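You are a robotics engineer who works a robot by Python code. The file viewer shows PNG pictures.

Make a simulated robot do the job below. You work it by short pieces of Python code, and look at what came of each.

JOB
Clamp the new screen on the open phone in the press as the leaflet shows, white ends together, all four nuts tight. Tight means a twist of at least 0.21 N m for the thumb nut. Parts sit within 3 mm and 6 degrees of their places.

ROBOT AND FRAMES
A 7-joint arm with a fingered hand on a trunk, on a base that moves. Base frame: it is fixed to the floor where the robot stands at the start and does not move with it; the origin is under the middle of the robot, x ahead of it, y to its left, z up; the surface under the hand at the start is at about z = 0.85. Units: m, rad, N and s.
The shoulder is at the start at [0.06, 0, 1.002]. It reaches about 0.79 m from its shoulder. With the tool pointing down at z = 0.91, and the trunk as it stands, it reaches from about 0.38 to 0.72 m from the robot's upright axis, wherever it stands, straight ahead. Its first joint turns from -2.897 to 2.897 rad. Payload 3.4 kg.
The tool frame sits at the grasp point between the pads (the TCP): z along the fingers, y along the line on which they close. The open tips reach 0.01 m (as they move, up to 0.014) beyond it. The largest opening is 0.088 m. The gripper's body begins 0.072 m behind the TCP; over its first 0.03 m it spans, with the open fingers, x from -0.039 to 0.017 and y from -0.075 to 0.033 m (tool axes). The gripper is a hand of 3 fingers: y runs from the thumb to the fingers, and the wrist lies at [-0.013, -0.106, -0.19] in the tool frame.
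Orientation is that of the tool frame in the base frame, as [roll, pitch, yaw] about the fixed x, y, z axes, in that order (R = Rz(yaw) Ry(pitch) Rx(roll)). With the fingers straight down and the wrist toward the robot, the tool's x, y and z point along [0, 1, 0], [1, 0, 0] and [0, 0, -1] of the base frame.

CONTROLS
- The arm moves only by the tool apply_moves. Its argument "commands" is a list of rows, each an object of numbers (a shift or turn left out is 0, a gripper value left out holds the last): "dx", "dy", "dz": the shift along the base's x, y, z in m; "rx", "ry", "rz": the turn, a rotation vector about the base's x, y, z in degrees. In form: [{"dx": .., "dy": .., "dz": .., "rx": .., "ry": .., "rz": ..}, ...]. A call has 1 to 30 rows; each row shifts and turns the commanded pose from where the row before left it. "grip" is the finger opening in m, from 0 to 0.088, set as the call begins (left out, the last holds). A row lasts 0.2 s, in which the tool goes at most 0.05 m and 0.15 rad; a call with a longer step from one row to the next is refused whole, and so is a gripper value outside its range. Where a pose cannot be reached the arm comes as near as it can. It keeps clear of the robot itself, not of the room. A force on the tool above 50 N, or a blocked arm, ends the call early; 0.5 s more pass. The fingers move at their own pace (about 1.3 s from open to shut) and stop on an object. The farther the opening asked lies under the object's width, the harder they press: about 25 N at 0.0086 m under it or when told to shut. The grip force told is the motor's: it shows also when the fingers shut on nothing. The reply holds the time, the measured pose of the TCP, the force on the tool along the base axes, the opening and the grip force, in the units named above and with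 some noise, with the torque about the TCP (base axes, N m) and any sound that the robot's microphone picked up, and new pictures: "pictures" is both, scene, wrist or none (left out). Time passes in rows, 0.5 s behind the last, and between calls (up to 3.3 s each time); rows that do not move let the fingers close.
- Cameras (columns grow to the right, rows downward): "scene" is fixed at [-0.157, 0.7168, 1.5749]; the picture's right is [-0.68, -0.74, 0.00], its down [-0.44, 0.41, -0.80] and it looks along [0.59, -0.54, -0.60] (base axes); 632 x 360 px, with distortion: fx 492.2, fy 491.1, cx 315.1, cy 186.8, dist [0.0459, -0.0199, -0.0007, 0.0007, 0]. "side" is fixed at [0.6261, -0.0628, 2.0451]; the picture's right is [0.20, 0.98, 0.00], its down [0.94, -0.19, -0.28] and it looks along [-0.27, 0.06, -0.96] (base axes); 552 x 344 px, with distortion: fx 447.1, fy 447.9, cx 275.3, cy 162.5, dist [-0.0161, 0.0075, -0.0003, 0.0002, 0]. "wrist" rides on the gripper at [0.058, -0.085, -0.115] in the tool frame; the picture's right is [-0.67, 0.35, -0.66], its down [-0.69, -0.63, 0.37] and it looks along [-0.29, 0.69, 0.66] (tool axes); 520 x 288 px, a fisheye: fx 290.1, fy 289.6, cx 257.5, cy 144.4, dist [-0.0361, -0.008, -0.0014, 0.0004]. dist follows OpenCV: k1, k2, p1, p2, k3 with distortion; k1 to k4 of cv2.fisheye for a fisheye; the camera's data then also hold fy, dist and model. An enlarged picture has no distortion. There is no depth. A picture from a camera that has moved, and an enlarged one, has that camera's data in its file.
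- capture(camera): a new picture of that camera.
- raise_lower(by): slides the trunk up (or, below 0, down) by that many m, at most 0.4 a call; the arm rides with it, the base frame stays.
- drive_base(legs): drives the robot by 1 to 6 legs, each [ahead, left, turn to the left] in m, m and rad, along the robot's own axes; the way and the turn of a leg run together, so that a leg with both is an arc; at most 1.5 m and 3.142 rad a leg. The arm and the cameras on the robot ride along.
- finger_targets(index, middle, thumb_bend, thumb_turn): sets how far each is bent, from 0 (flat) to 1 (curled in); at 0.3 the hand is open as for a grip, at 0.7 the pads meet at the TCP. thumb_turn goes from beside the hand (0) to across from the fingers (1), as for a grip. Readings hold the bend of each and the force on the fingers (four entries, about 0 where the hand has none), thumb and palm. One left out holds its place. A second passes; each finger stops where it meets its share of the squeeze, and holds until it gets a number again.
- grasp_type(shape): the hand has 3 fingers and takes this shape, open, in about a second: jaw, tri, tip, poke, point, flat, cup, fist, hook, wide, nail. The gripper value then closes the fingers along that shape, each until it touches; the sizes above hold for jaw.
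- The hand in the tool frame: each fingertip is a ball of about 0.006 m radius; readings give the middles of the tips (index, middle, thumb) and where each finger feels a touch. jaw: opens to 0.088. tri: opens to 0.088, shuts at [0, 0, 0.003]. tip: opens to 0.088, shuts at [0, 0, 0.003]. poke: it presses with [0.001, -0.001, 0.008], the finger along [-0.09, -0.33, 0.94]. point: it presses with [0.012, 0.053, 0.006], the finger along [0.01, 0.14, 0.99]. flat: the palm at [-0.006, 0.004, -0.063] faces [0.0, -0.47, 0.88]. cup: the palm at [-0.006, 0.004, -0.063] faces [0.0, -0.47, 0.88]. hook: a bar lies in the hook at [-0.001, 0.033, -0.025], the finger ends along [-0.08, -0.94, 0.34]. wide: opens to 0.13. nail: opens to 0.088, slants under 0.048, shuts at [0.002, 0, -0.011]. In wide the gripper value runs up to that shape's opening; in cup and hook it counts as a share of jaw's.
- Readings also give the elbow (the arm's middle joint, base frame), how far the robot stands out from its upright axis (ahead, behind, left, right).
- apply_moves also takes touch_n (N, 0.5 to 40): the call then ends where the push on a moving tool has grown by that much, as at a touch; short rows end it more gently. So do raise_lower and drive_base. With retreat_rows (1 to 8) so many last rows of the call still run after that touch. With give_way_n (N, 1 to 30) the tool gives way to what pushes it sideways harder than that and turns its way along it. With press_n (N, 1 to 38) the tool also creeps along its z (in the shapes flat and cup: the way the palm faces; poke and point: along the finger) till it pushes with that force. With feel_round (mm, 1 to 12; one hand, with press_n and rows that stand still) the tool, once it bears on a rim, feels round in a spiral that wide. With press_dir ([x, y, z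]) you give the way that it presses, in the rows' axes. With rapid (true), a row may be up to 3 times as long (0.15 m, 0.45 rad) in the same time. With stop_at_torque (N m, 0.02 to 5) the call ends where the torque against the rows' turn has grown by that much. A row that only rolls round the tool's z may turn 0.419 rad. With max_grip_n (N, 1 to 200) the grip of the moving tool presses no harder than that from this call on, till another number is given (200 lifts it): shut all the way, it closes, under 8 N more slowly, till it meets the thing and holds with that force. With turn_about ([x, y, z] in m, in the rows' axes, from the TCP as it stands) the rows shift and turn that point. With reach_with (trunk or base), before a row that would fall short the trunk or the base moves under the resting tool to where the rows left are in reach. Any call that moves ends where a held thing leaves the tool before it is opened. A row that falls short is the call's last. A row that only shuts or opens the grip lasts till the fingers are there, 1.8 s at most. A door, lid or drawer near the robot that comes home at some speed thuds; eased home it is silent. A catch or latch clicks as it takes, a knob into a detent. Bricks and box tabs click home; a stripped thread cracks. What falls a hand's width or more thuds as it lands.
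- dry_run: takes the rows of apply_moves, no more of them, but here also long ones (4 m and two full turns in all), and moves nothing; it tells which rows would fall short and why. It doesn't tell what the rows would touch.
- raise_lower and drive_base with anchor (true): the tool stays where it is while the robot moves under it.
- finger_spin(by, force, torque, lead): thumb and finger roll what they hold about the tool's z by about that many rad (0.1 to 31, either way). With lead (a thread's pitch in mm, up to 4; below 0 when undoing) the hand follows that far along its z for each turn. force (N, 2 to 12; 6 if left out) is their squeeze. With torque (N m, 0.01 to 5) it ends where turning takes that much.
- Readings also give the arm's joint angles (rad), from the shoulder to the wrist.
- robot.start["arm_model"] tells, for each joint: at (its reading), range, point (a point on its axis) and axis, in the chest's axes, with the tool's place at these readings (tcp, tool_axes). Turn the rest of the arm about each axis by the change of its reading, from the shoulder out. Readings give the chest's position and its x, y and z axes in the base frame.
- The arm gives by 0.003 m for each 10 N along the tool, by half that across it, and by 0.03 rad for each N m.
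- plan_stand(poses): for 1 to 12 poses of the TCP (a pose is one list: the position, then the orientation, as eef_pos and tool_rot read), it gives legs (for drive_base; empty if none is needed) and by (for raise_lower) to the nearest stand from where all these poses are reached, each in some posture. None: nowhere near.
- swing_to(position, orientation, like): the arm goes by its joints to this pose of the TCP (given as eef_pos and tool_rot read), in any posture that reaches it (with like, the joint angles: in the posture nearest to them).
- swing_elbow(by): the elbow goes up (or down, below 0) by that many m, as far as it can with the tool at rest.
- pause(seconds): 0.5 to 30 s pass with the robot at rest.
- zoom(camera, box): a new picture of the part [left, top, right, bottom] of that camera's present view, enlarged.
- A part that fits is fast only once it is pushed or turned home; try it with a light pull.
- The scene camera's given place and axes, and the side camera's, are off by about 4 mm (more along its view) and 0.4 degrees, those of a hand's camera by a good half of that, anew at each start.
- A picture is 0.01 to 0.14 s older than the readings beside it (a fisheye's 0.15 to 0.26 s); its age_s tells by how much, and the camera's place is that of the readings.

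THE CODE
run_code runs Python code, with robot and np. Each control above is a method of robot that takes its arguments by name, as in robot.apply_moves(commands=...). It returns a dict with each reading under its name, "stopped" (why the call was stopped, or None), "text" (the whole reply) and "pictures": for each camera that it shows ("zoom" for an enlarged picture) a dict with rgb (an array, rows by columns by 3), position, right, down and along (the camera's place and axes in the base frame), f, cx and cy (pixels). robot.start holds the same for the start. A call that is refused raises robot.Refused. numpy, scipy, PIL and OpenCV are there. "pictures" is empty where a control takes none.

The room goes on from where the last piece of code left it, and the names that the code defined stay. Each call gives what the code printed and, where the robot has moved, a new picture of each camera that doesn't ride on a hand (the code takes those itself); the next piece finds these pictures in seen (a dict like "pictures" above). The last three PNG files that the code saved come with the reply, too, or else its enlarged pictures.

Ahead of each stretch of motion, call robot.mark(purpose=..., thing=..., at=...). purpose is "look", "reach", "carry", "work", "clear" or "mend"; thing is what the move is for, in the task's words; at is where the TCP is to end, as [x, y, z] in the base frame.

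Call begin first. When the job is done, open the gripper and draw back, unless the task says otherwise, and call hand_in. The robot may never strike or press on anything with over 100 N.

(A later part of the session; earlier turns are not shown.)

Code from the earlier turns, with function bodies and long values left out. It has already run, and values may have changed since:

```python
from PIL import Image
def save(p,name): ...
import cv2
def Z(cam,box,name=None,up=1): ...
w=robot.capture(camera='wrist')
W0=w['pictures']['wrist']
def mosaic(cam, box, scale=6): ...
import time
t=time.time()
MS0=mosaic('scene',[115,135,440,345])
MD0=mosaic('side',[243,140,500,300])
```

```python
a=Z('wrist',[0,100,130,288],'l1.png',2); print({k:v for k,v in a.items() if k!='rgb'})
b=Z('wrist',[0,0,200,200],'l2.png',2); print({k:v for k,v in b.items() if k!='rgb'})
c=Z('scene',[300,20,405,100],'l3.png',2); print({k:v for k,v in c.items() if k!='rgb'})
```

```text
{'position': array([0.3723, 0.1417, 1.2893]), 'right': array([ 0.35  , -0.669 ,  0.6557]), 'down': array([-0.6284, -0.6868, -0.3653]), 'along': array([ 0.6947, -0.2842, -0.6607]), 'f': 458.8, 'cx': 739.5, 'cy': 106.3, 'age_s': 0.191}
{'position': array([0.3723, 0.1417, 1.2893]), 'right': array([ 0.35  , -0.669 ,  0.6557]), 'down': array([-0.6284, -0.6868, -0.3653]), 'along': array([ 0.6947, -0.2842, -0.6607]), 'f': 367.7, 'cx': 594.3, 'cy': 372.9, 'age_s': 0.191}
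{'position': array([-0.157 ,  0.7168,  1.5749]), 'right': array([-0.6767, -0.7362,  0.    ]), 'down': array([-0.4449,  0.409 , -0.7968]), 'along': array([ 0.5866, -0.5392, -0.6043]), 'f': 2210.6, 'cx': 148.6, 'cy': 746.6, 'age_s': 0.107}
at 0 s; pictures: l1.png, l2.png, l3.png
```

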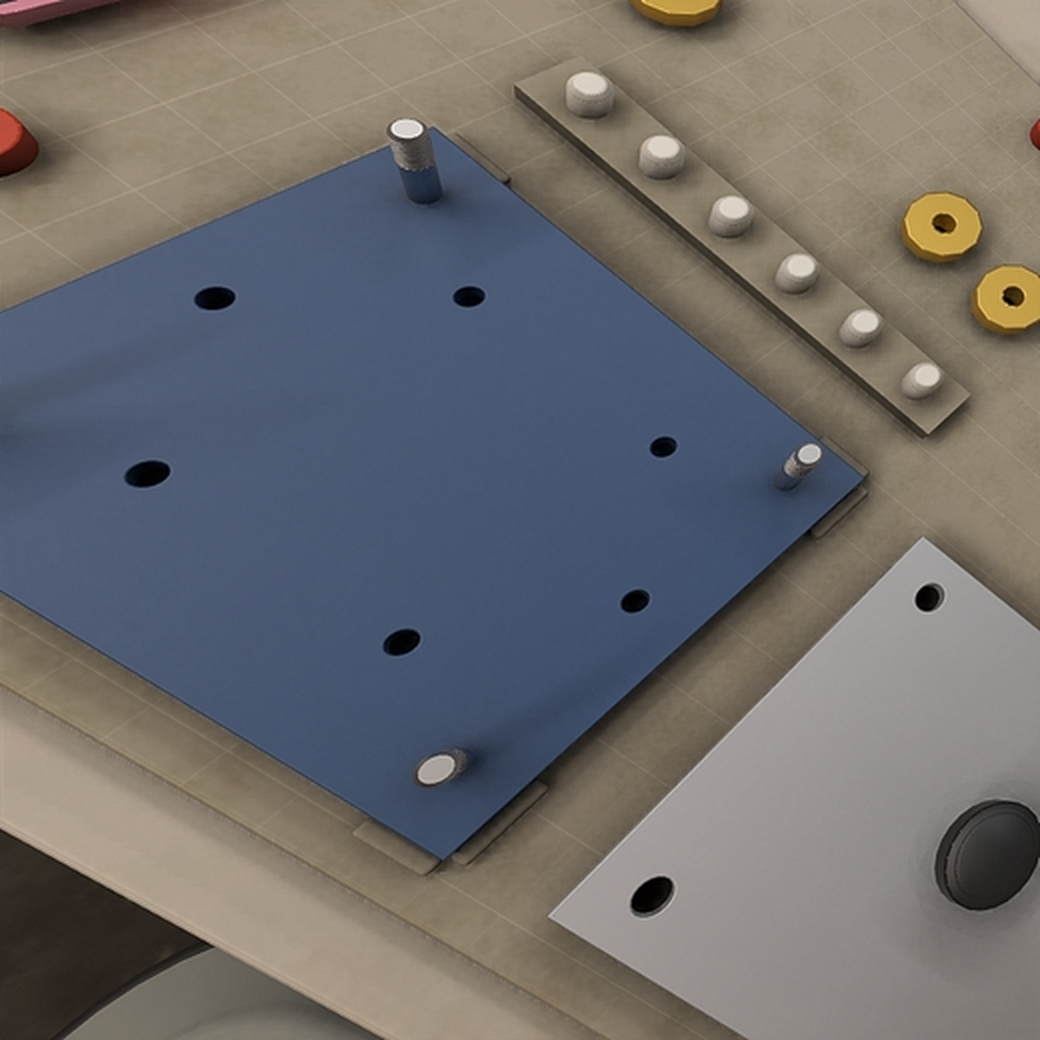

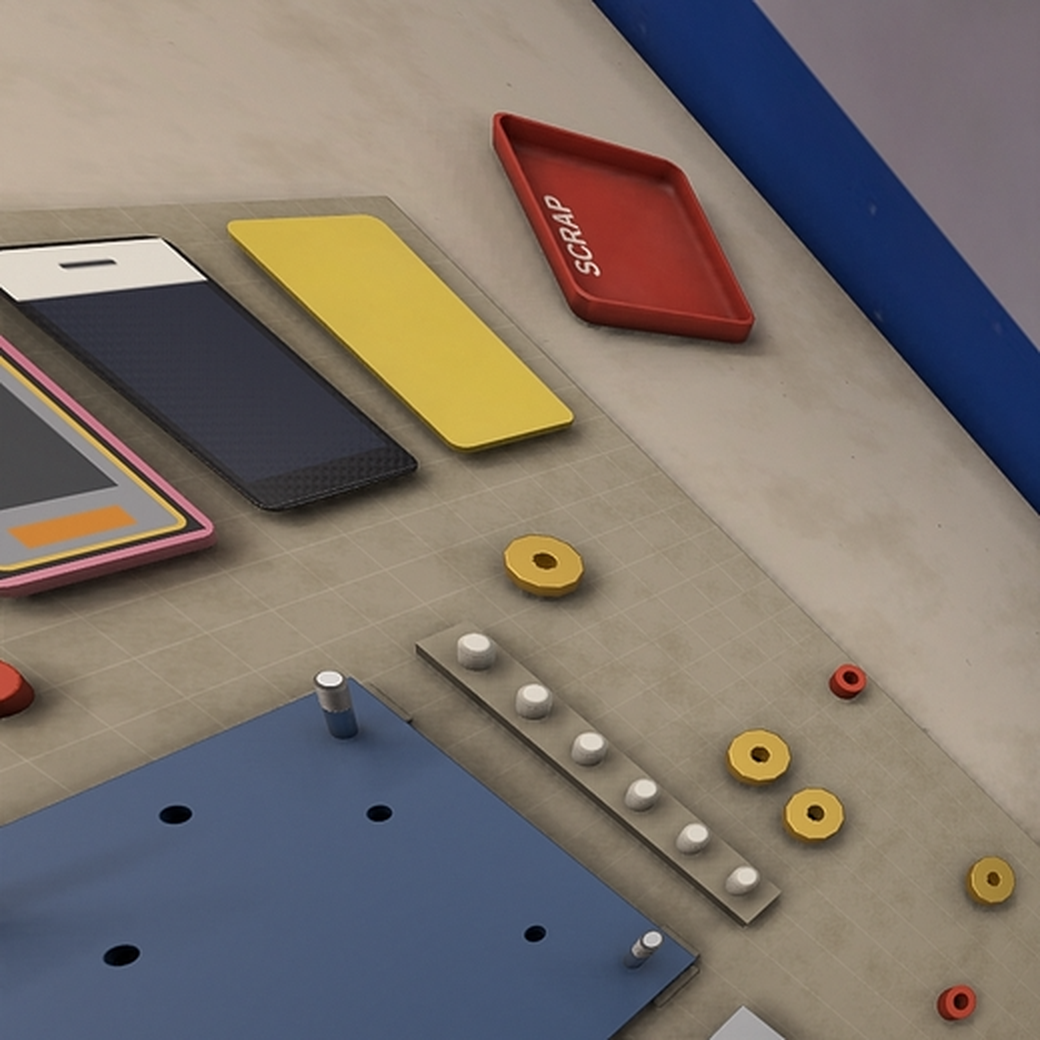

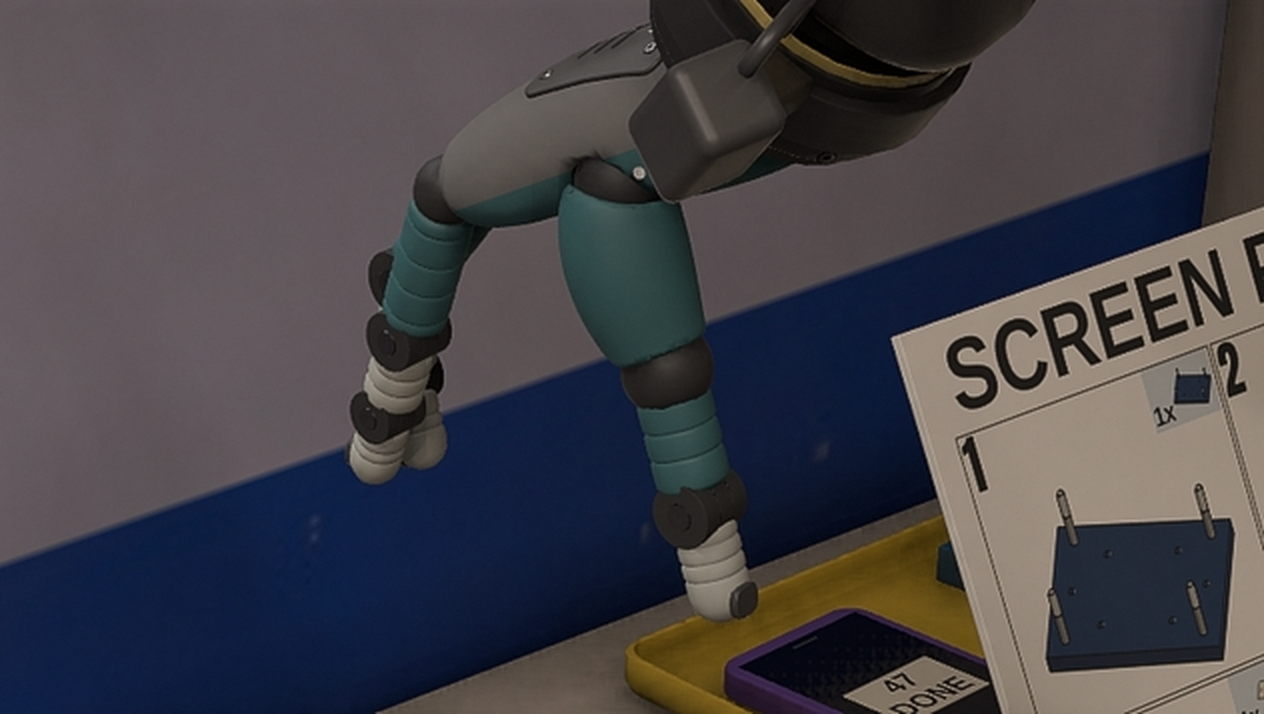

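```python
from scipy.spatial.transform import Rotation as Rot
from scipy.optimize import least_squares
np.set_printoptions(precision=4,suppress=True,linewidth=160)
WA0,WB0,SH0=a,b,c
def camR(p): 
    R=np.array([p['right'],p['down'],p['along']],float).T
    U,_,Vt=np.linalg.svd(R); return U@Vt
def blob(p,uv,rad,mode='dark',chan=None,frac=0.5):
    im=p['rgb'].astype(np.float32)
    g=im.mean(2) if chan is None else im@np.array(chan,np.float32)
    u,v=uv
    for it in range(2):
        x0,y0=int(round(u))-rad,int(round(v))-rad
        sub=cv2.getRectSubPix(g,(2*rad+1,2*rad+1),(float(x0+rad),float(y0+rad)))
        K=4
        s=cv2.resize(sub,None,fx=K,fy=K,interpolation=cv2.INTER_CUBIC)
        if mode=='bright': s=-s
        cc=int((rad+0.5)*K)
        inner=np.median(s[cc-K*2:cc+K*2,cc-K*2:cc+K*2])
        outer=np.median(np.r_[s[0],s[-1],s[:,0],s[:,-1]])
        m=(s<inner+(outer-inner)*frac).astype(np.uint8)
        n,lab=cv2.connectedComponents(m)
        m=(lab==lab[cc,cc]).astype(np.uint8)
        cs,_=cv2.findContours(m,cv2.RETR_EXTERNAL,cv2.CHAIN_APPROX_NONE)
        e=cv2.fitEllipse(cv2.convexHull(max(cs,key=len)) if len(cv2.convexHull(max(cs,key=len)))>=5 else max(cs,key=len))
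        u=x0+(e[0][0]+0.5)/K-0.5; v=y0+(e[0][1]+0.5)/K-0.5
    return np.array([u,v]),np.array(e[1])/K
h2=lambda u,v:((u-0.5)/2,(v-0.5)/2)
obs=[] # (name,pic,camkey,uv,sigma)
holes={'hFL':((1007.5,603),(817.5,345.5),(469,296.5)),'hFR':((1167,518),(658,368),(663,446.5)),'hL':((993,700.5),(872,257.5),(215,298)),
'hR':((1298,531),None,(635,601)),'hNL':((1133.5,715.5),(785,190.5),(147.5,473.5)),'hNR':((1295,622.5),(628,212.5),(401.5,642))}
for n,(s,d,w) in holes.items():
    for p,k,uv,rad in((MS0,'scene',s,16),(MD0,'side',d,14),(WA0,'w0',h2(*w),17)):
        if uv is None: continue
        q,sz=blob(p,uv,rad,chan=[0,0.3,0.7]); print(n,k,uv,q,sz); obs.append((n,p,k,q,0.4))
```

```text
hFL scene (1007.5, 603) [1007.1283  602.7631] [12.7093 19.2617]
hFL side (817.5, 345.5) [817.3844 345.0926] [14.4935 15.4689]
hFL w0 (234.25, 148.0) [234.0904 147.8834] [ 9.999  15.4428]
hFR scene (1167, 518) [1166.499   517.5082] [11.616 18.614]
hFR side (658, 368) [657.8221 367.5342] [14.8158 15.4691]
hFR w0 (331.25, 223.0) [331.2172 223.0534] [ 9.7168 13.1539]
hL scene (993, 700.5) [992.537  700.3452] [13.7008 20.2795]
hL side (872, 257.5) [871.6606 257.3891] [14.3884 15.3736]
hL w0 (107.25, 148.75) [106.9862 148.7694] [11.2544 20.1207]
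hR scene (1298, 531) [1297.9647  530.6182] [11.8458 18.737 ]
hR w0 (317.25, 300.25) [317.1014 300.1702] [10.3742 14.6159]
hNL scene (1133.5, 715.5) [1132.8727  715.5807] [13.8545 20.1522]
hNL side (785, 190.5) [784.618  190.4555] [14.2384 15.2137]
hNL w0 (73.5, 236.5) [ 73.3258 236.5815] [12.5202 22.538 ]
hNR scene (1295, 622.5) [1294.7321  622.2857] [12.8864 19.4103]
hNR side (628, 212.5) [627.6678 212.2897] [14.3169 15.0116]
hNR w0 (200.5, 320.75) [200.3739 320.7035] [11.7523 18.9689]
at 0 s; pictures: none, as the robot has not moved
```

```python
feat={
'sFL':((896.5,520),(928.5,344),(407,128.5),(329,679)),
'sFR':((1214.5,359),None,(809,454),(652,939.5)),
'sNL':((1074,680),(878,120.5),None,None),
'sNR':((1399,497.5),None,(436,769),None),
'p1':((807,524.5),(942,478),(588,83.5),(475,642.5)),
'p2':((876,490.5),(875,487.5),(662,147.5),(534.5,693)),
'p3':((944,456),(808,497),(733,207.5),(590,741.5)),
'p4':((1010,423.5),(740,507),(800,265),(644.5,789)),
'p5':((1073.5,392),(672,517),(865,320.5),(696,834)),
'p6':((1136,360.5),(603.5,526.5),(927,374),(746,877.5)),
'n1':((670,507),(1023,594.5),None,(545,561)),
'n2':((962.5,362.5),(721.5,642),(943.5,222.5),(760,754)),
'n3':((1053,325),(625,649),(1013.5,295.5),(816,812.5)),
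'n4':((1178.5,183.5),(412,789),None,(993,879)),
'r1':((835.5,798.5),(1013.5,232.5),None,None),
'r2':((847,284.5),(766,816),None,(850.5,677.5)),
'r3':((1338.5,233.5),(316,639),None,(960.5,1000.5)),
'r4':((1368.5,77),(135,864.5),None,None),
'tFL':((1348,389.5),(440.5,427.5),(930,597),None),
'tNL':((1530.5,522.5),(404,209.5),(652,895.5),None),
'tFR':((1605,253),(125.5,472.5),None,None),
'tNR':((1790,371.5),(96,252),None,None),
'cFL':((839,624),(945,395),(434,127),(351,677)),
'cNL':((1066,838),(884,114),None,None),
'cNR':((1461.5,604),None,(442,859),None),
}
obs=[o for o in obs if o[0].startswith('h')]
for n,(s,d,w,w2) in feat.items():
    if s: obs.append((n,MS0,'scene',np.array(s)-0.4,0.8))
    if d: obs.append((n,MD0,'side',np.array(d)-0.3,0.8))
    if w: obs.append((n,WA0,'w0',np.array(h2(*w))-0.1,0.5))
    if w2: obs.append((n,WB0,'w0',np.array(h2(*w2))-0.1,0.5))
def ray0(p,uv):
    d=camR(p)@np.array([(uv[0]-p['cx'])/p['f'],(uv[1]-p['cy'])/p['f'],1]); return np.array(p['position'],float),d/np.linalg.norm(d)
def tri(rays):
    A=np.zeros((3,3));b=np.zeros(3)
    for o,d in rays:
        M=np.eye(3)-np.outer(d,d);A+=M;b+=M@o
    return np.linalg.solve(A,b)
names=sorted({o[0] for o in obs})
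X0={n:tri([ray0(o[1],o[3]) for o in obs if o[0]==n]) for n in names}
def projc(p,c,X):
    R=camR(p); R2=R@Rot.from_rotvec(c[3:6]).as_matrix(); o=np.array(p['position'])+R@c[:3]
    q=(np.asarray(X)-o)@R2
    return np.stack([p['cx']+p['f']*q[...,0]/q[...,2],p['cy']+p['f']*q[...,1]/q[...,2]],-1)
def toolR(r): return Rot.from_euler('xyz',r['tool_rot']).as_matrix()
st=robot.start
tips=np.array(st['eef_pos'])+np.array(st['fingertips'])@toolR(st).T
print(tips, projc(SH0,np.zeros(6),tips)*2+0.5, projc(MD0,np.zeros(6),tips))
keys=['scene','side','w0']
groups=[list(holes),['sFL','sFR','sNL','sNR'],['p%d'%i for i in range(1,7)],['n1','n2','n3','n4'],['r1','r2','r3','r4'],['tFL','tNL','tFR','tNR']]
def res(x):
    C={k:x[6*i:6*i+6] for i,k in enumerate(keys)}; P={n:x[18+3*i:21+3*i] for i,n in enumerate(names)}
    r=[(projc(p,C[k],P[n])-uv)/s for n,p,k,uv,s in obs]
    for k in keys:
        s=1 if k!='w0' else 0.65
        r.append(C[k]/(s*np.array([.003,.003,.005,.005,.005,.005])))
    for g in groups:
        z=np.array([P[n][2] for n in g]); r.append((z-z.mean())/0.0001)
    return np.concatenate(r)
x0=np.r_[np.zeros(18),np.concatenate([X0[n] for n in names])]
sol=least_squares(res,x0,x_scale=0.001)
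C={k:sol.x[6*i:6*i+6] for i,k in enumerate(keys)}; P={n:sol.x[18+3*i:21+3*i] for i,n in enumerate(names)}
print(C, np.sqrt(np.mean(sol.fun**2)))
for n in names: print(n,P[n],X0[n],[np.round(projc(o[1],C[o[2]],P[n])-o[3],1).tolist() for o in obs if o[0]==n])
print(projc(SH0,C['scene'],tips)*2+0.5, projc(MD0,C['side'],tips))
```

```text
[[0.5079 0.0872 1.1708]
 [0.5087 0.0739 1.1704]
 [0.408  0.0827 1.1715]] [[359.4136 443.4265]
 [400.6151 427.2674]
 [704.8638 581.1782]] [[568.4519 446.8448]
 [529.4859 457.5294]
 [485.1121 161.7956]]
{'scene': array([-0.0007, -0.0016, -0.0044,  0.0017, -0.0022,  0.004 ]), 'side': array([ 0.0001, -0.0002,  0.0031, -0.0009, -0.0015, -0.0005]), 'w0': array([-0.0001,  0.0004,  0.0015, -0.0005,  0.0002, -0.0014])} 0.4191680239931606
cFL [0.4792 0.3036 0.8748] [0.4781 0.305  0.8739] [[-0.6, -0.6], [0.1, 0.8], [-0.3, 0.4], [-0.2, 0.5]]
cNL [0.3485 0.3116 0.8757] [0.3463 0.3127 0.8748] [[-1.1, -0.1], [-1.3, -0.7]]
cNR [0.3372 0.1378 0.8757] [0.3352 0.1378 0.8736] [[0.0, -0.0], [-0.0, -0.0]]
hFL [0.4462 0.2543 0.8756] [0.4447 0.2555 0.8741] [[-0.1, 0.1], [-0.2, 0.2], [-0.1, -0.0]]
hFR [0.4417 0.1827 0.8756] [0.4403 0.1837 0.8737] [[-0.1, 0.1], [-0.2, 0.1], [-0.1, -0.0]]
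hL [0.4125 0.2887 0.8756] [0.4109 0.29   0.8742] [[0.0, -0.2], [0.1, 0.0], [-0.1, 0.0]]
hNL [0.3747 0.2587 0.8756] [0.3731 0.26   0.8743] [[0.1, -0.1], [0.1, 0.0], [-0.0, 0.0]]
hNR [0.3702 0.1871 0.8756] [0.3686 0.1882 0.874 ] [[0.1, 0.0], [0.1, -0.1], [0.1, -0.1]]
hR [0.404  0.1526 0.8756] [0.4022 0.1526 0.8731] [[0.0, 0.0], [0.0, -0.1]]
n1 [0.5696 0.3119 0.8761] [0.5686 0.313  0.8742] [[-0.1, -0.3], [-0.3, -0.0], [-0.2, -0.2]]
n2 [0.5631 0.1797 0.8761] [0.5626 0.1807 0.8742] [[-0.1, 0.2], [0.1, -0.0], [0.2, 0.1], [-0.1, 0.0]]
n3 [0.5576 0.1382 0.8761] [0.5572 0.139  0.8739] [[-0.2, -0.2], [-0.3, 0.0], [-0.0, 0.1], [-0.2, -0.0]]
n4 [0.5961 0.0358 0.8761] [0.5954 0.0361 0.8733] [[-0.1, 0.2], [-0.2, -0.1], [0.1, -0.1]]
p1 [0.5151 0.2888 0.8885] [0.5142 0.29   0.8872] [[0.7, 0.5], [1.5, -0.7], [0.5, 0.1], [0.2, 0.0]]
p2 [0.5133 0.2591 0.8885] [0.5126 0.2603 0.8867] [[0.9, -0.1], [0.9, -0.3], [0.3, -0.4], [-0.0, 0.1]]
p3 [0.5115 0.2293 0.8885] [0.5107 0.2305 0.887 ] [[0.2, 0.6], [0.2, 0.0], [-0.1, -0.1], [0.4, 0.1]]
p4 [0.5097 0.1995 0.8885] [0.5089 0.2006 0.8867] [[-0.0, 0.3], [0.0, -0.2], [0.1, 0.2], [0.1, -0.3]]
p5 [0.5079 0.1698 0.8885] [0.5072 0.1707 0.8862] [[0.1, -0.1], [0.0, -0.3], [-0.1, 0.2], [0.3, -0.6]]
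p6 [0.506  0.1399 0.8885] [0.5053 0.1407 0.8863] [[0.2, 0.3], [-0.1, -0.1], [-0.0, 0.4], [0.2, -0.8]]
r1 [0.4139 0.3544 0.874 ] [0.4115 0.3553 0.8727] [[0.0, 0.3], [-0.1, 0.2]]
r2 [0.637 0.18  0.874] [0.6363 0.1807 0.8715] [[-0.3, 0.0], [-0.2, -0.2], [0.1, 0.0]]
r3 [0.5267 0.0096 0.874 ] [0.5259 0.0099 0.8712] [[-0.0, -0.1], [0.1, 0.2], [-0.2, 0.3]]
r4 [ 0.6026 -0.0849  0.8739] [ 0.6014 -0.0851  0.8696] [[-0.1, -0.4], [0.0, -0.2]]
sFL [0.4624 0.2872 0.9238] [0.4614 0.2887 0.9226] [[-0.6, -0.3], [-0.6, 0.2], [-0.3, 0.2], [0.1, -0.1]]
sFR [0.4536 0.1479 0.9238] [0.4529 0.1481 0.9208] [[-0.0, -0.3], [-0.0, 0.0], [-0.1, -0.0]]
sNL [0.3628 0.2934 0.9238] [0.3605 0.2945 0.9225] [[0.4, 0.0], [0.4, 0.2]]
sNR [0.3542 0.1542 0.9238] [0.3522 0.1544 0.9217] [[0.4, 0.3], [0.0, -0.2]]
tFL [0.4486 0.0825 0.8769] [0.4473 0.0831 0.8745] [[0.2, -0.2], [0.1, 0.3], [-0.2, 0.1]]
tFR [ 0.44   -0.0568  0.8769] [ 0.4381 -0.0563  0.8745] [[-0.2, 0.4], [-0.3, 0.1]]
tNL [0.349  0.0888 0.8769] [0.3474 0.0896 0.8751] [[0.1, -0.1], [0.2, 0.2], [0.0, 0.1]]
tNR [ 0.3403 -0.0503  0.8769] [ 0.3382 -0.0496  0.8749] [[0.1, -0.3], [0.2, -0.1]]
[[367.8303 463.3056]
 [408.7476 446.9505]
 [712.2946 599.533 ]] [[573.4021 446.3809]
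 [534.2824 457.0781]
 [489.8955 160.243 ]]
at 0 s; pictures: none, as the robot has not moved
```

```python
def crop(p,box,k,name=None,grid=10):
    x0,y0,x1,y1=box
    im=cv2.resize(p['rgb'][y0:y1,x0:x1],None,fx=k,fy=k,interpolation=cv2.INTER_CUBIC)
    if name: Image.fromarray(im).save(name)
    return im
ims=[crop(MS0,b,6) for b in ([740,500,860,620],[780,750,900,870],[610,460,730,580],[1020,680,1140,800],[1010,790,1130,910],[1515,285,1635,405])]
Image.fromarray(np.vstack([np.hstack(ims[:3]),np.hstack(ims[3:])])).save('c1.png')
ims=[crop(MS0,b,6) for b in ([440,1090,560,1210],[340,890,460,1010],[230,770,350,890],[120,640,240,760],[420,1200,540,1320],[1460,490,1580,610])]
Image.fromarray(np.vstack([np.hstack(ims[:3]),np.hstack(ims[3:])])).save('c2.png')
```

```text
at 0 s; pictures: none, as the robot has not moved
```

View /workdir/runs/start0/c1.png

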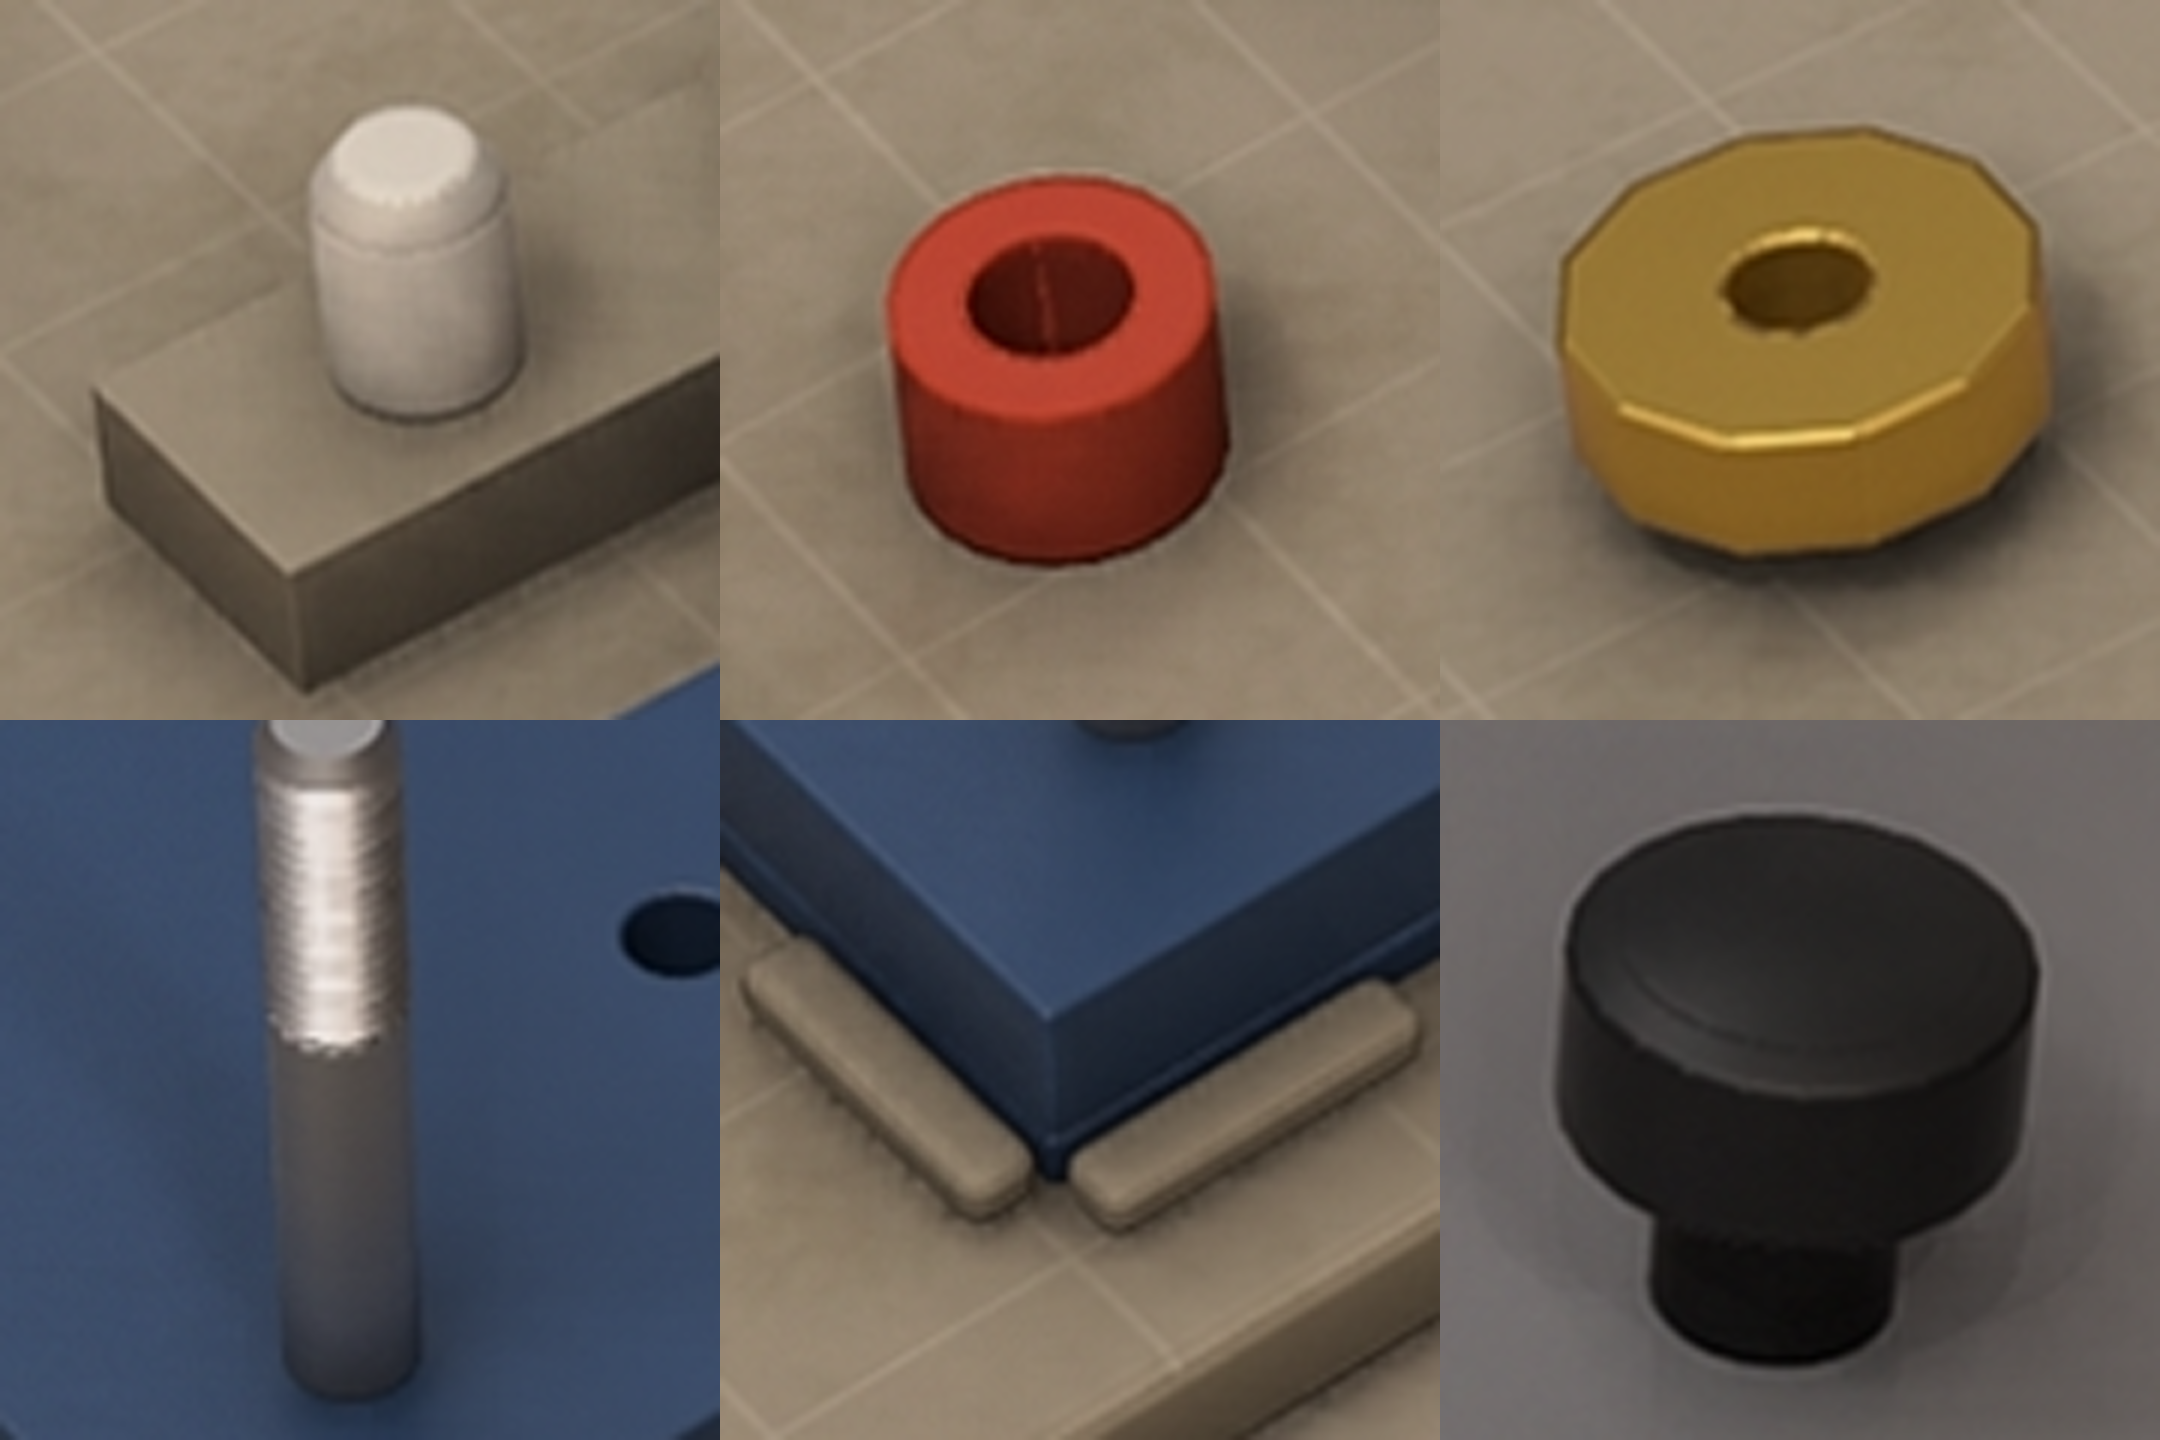

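View /workdir/runs/start0/c2.png

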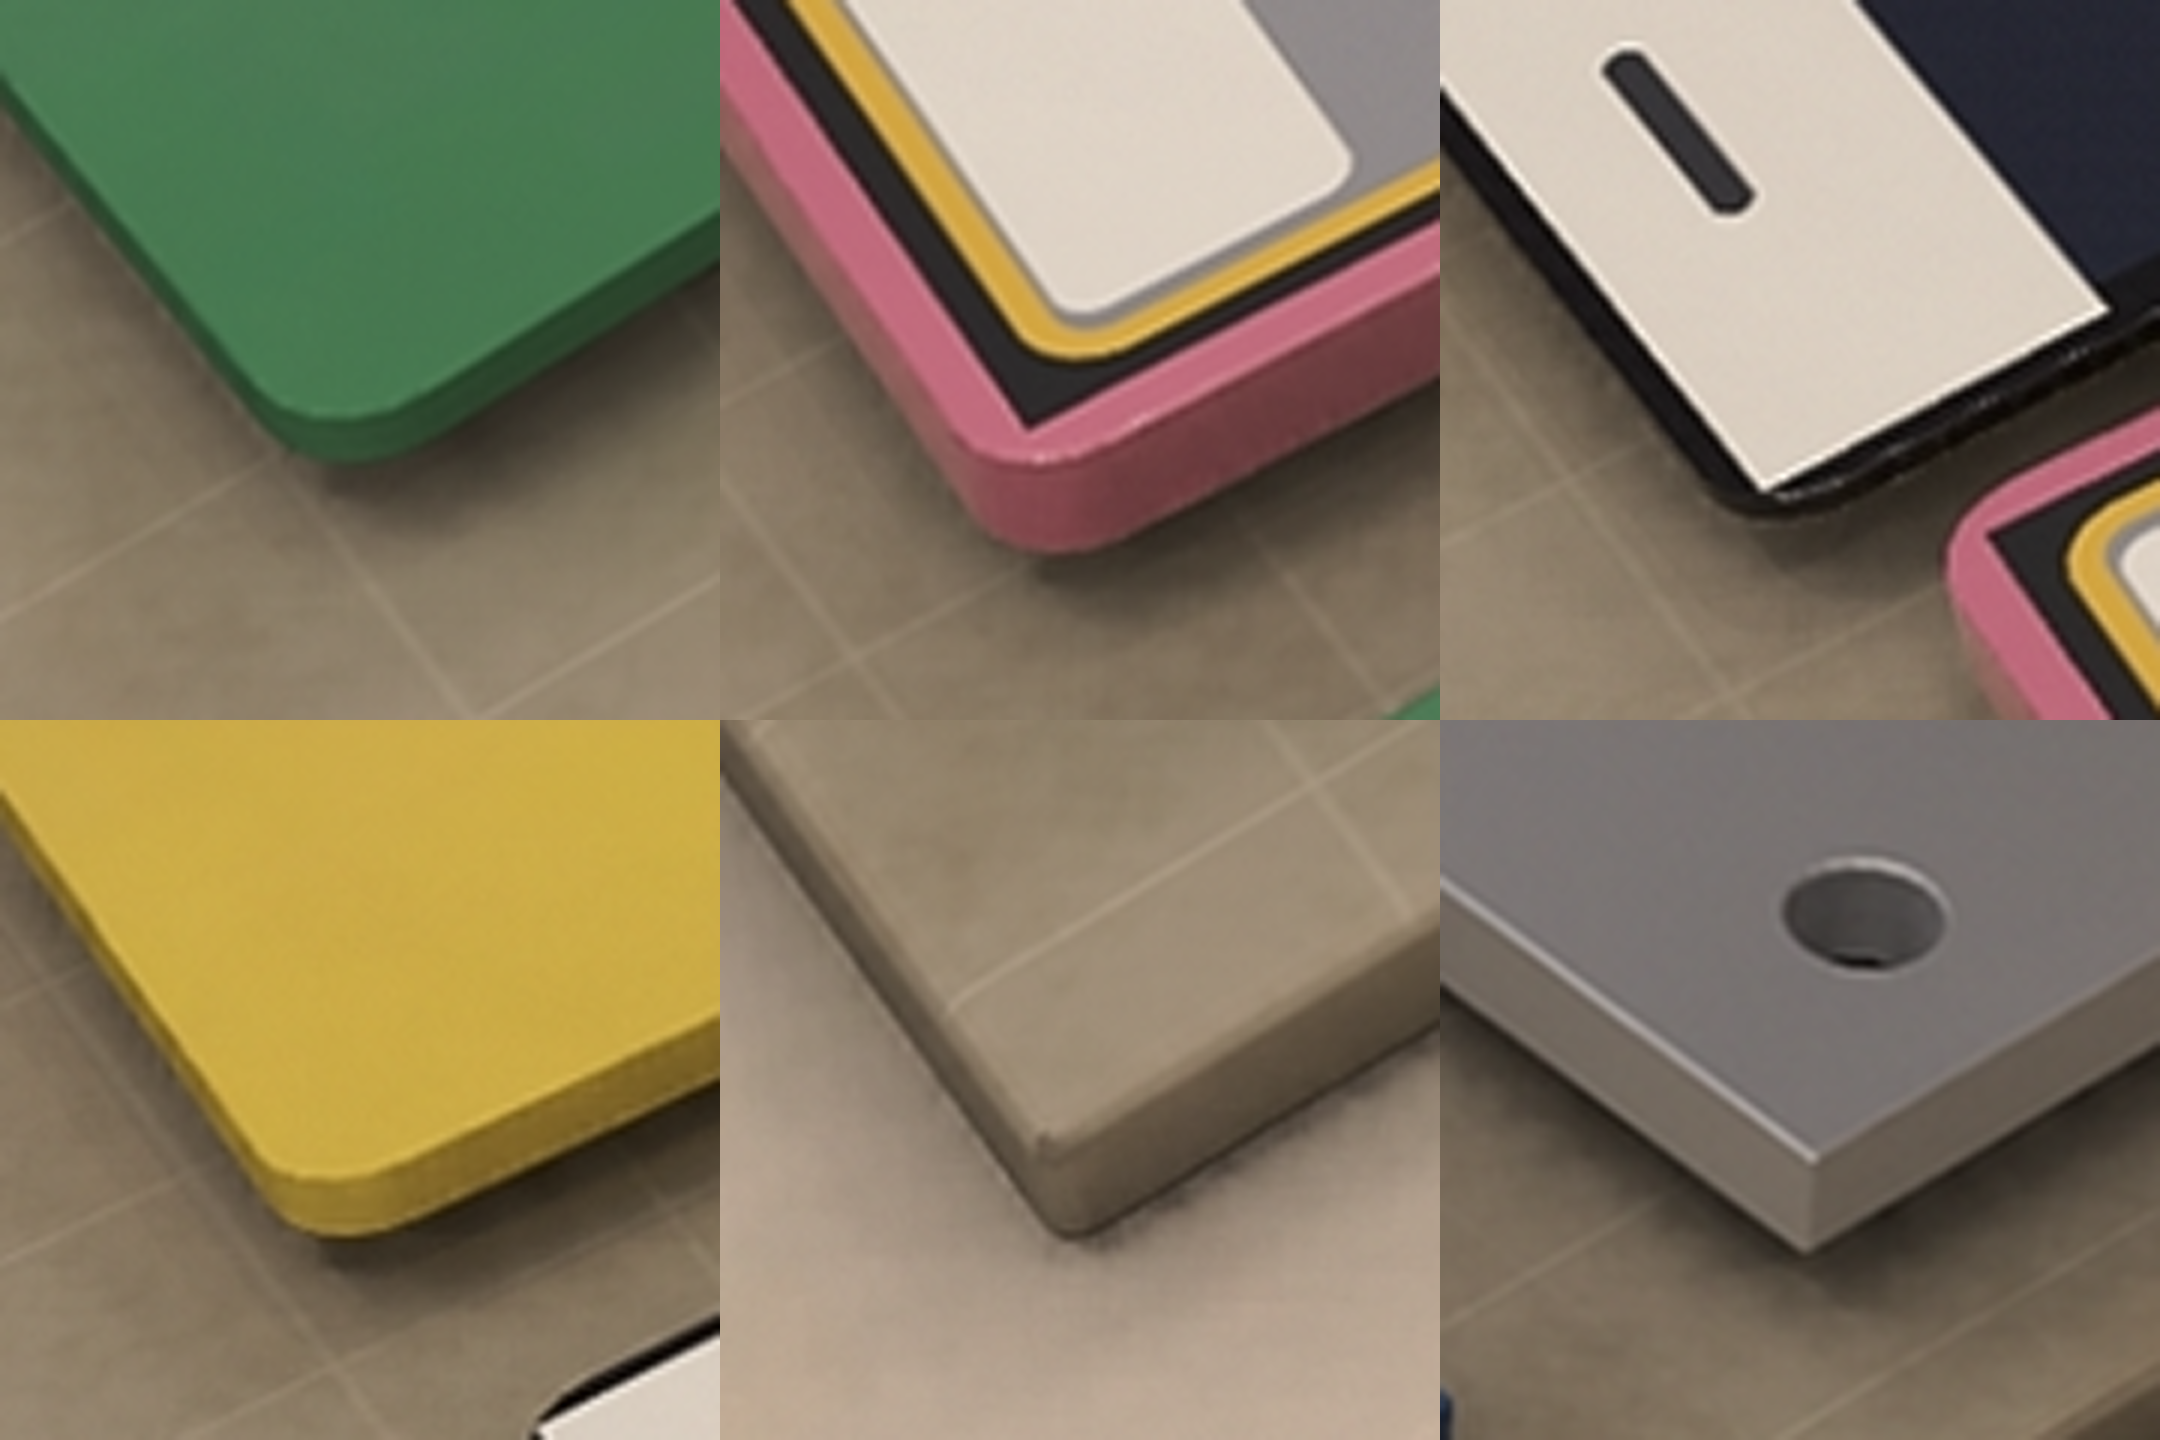

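```python
from scipy import ndimage as ndi
def samp(p,uv):
    im=p.setdefault('_f',p['rgb'].astype(np.float32)) if '_f' not in p else p['_f']
    sh=uv.shape[:-1]; u=uv[...,0].ravel(); v=uv[...,1].ravel()
    return np.stack([ndi.map_coordinates(im[...,i],[v,u],order=1,mode='constant') for i in range(3)],-1).reshape(*sh,3)
def ortho(p,c,ctr,z,size,res=0.0001,yaw=0):
    # picture: up = +x, left = +y
    h,w=int(size[0]/res),int(size[1]/res)
    a=-(np.arange(h)-(h-1)/2)*res; b=-(np.arange(w)-(w-1)/2)*res
    A,B=np.meshgrid(a,b,indexing='ij'); cs,sn=np.cos(yaw),np.sin(yaw)
    X=np.stack([ctr[0]+cs*A-sn*B,ctr[1]+sn*A+cs*B,np.full_like(A,z)],-1)
    return samp(p,projc(p,c,X)).clip(0,255).astype(np.uint8)
def rayc(p,c,uv):
    R=camR(p); R2=R@Rot.from_rotvec(c[3:6]).as_matrix(); o=np.array(p['position'])+R@c[:3]
    d=R2@np.array([(uv[0]-p['cx'])/p['f'],(uv[1]-p['cy'])/p['f'],1]); return o,d/np.linalg.norm(d)
def onz(p,c,uv,z):
    o,d=rayc(p,c,uv); return o+d*(z-o[2])/d[2]
def tri2(*a):
    rays=[rayc(p,c,uv) for p,c,uv in a]; X=tri(rays)
    return X,[round(float(np.linalg.norm(np.cross(X-o,d)))*1000,2) for o,d in rays]
cS,cD=C['scene'],C['side']
for n,s,d in [('scr white NL',(283.3,851.3),(1391,396.5)),('scr white NR',(341,821),(1347,403)),('scr white FR',(266,730),(1382,526.5)),('slot',(270,792),(1390,459.5)),
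 ('batt1',(434,824.5),(1290.5,351)),('batt2',(484,892),(1273,273)),('batt3',(598,745),(1160,365.5)),('batt4',(649,811.5),(1143,287)),('mat',(478,1270),(1338,29)),('mat2',(1897,405),(17,211)),('knob',(1574.5,322),(268,327))]:
    print(n,*tri2((MS0,cS,s),(MD0,cD,d)))
o1=ortho(MS0,cS,(0.505,0.445),0.875,(0.33,0.17),0.0002); o2=ortho(MD0,cD,(0.505,0.445),0.875,(0.33,0.17),0.0002)
Image.fromarray(np.hstack([o1,o2])).save('c1.png')
```

```text
scr white NL [0.5188 0.4975 0.8712] [0.12, 0.12]
scr white NR [0.5176 0.4774 0.8715] [0.21, 0.21]
scr white FR [0.5725 0.475  0.871 ] [0.49, 0.49]
slot [0.5454 0.488  0.8712] [0.25, 0.25]
batt1 [0.4908 0.4579 0.8767] [0.24, 0.24]
batt2 [0.4554 0.4613 0.8764] [0.33, 0.33]
batt3 [0.4853 0.3993 0.8765] [0.57, 0.57]
batt4 [0.4496 0.4032 0.8753] [0.36, 0.36]
mat [0.348  0.5329 0.8615] [0.9, 0.9]
mat2 [ 0.3103 -0.0817  0.8604] [0.12, 0.12]
knob [0.3949 0.0159 0.9045] [0.08, 0.08]
at 0 s; pictures: c1.png
```

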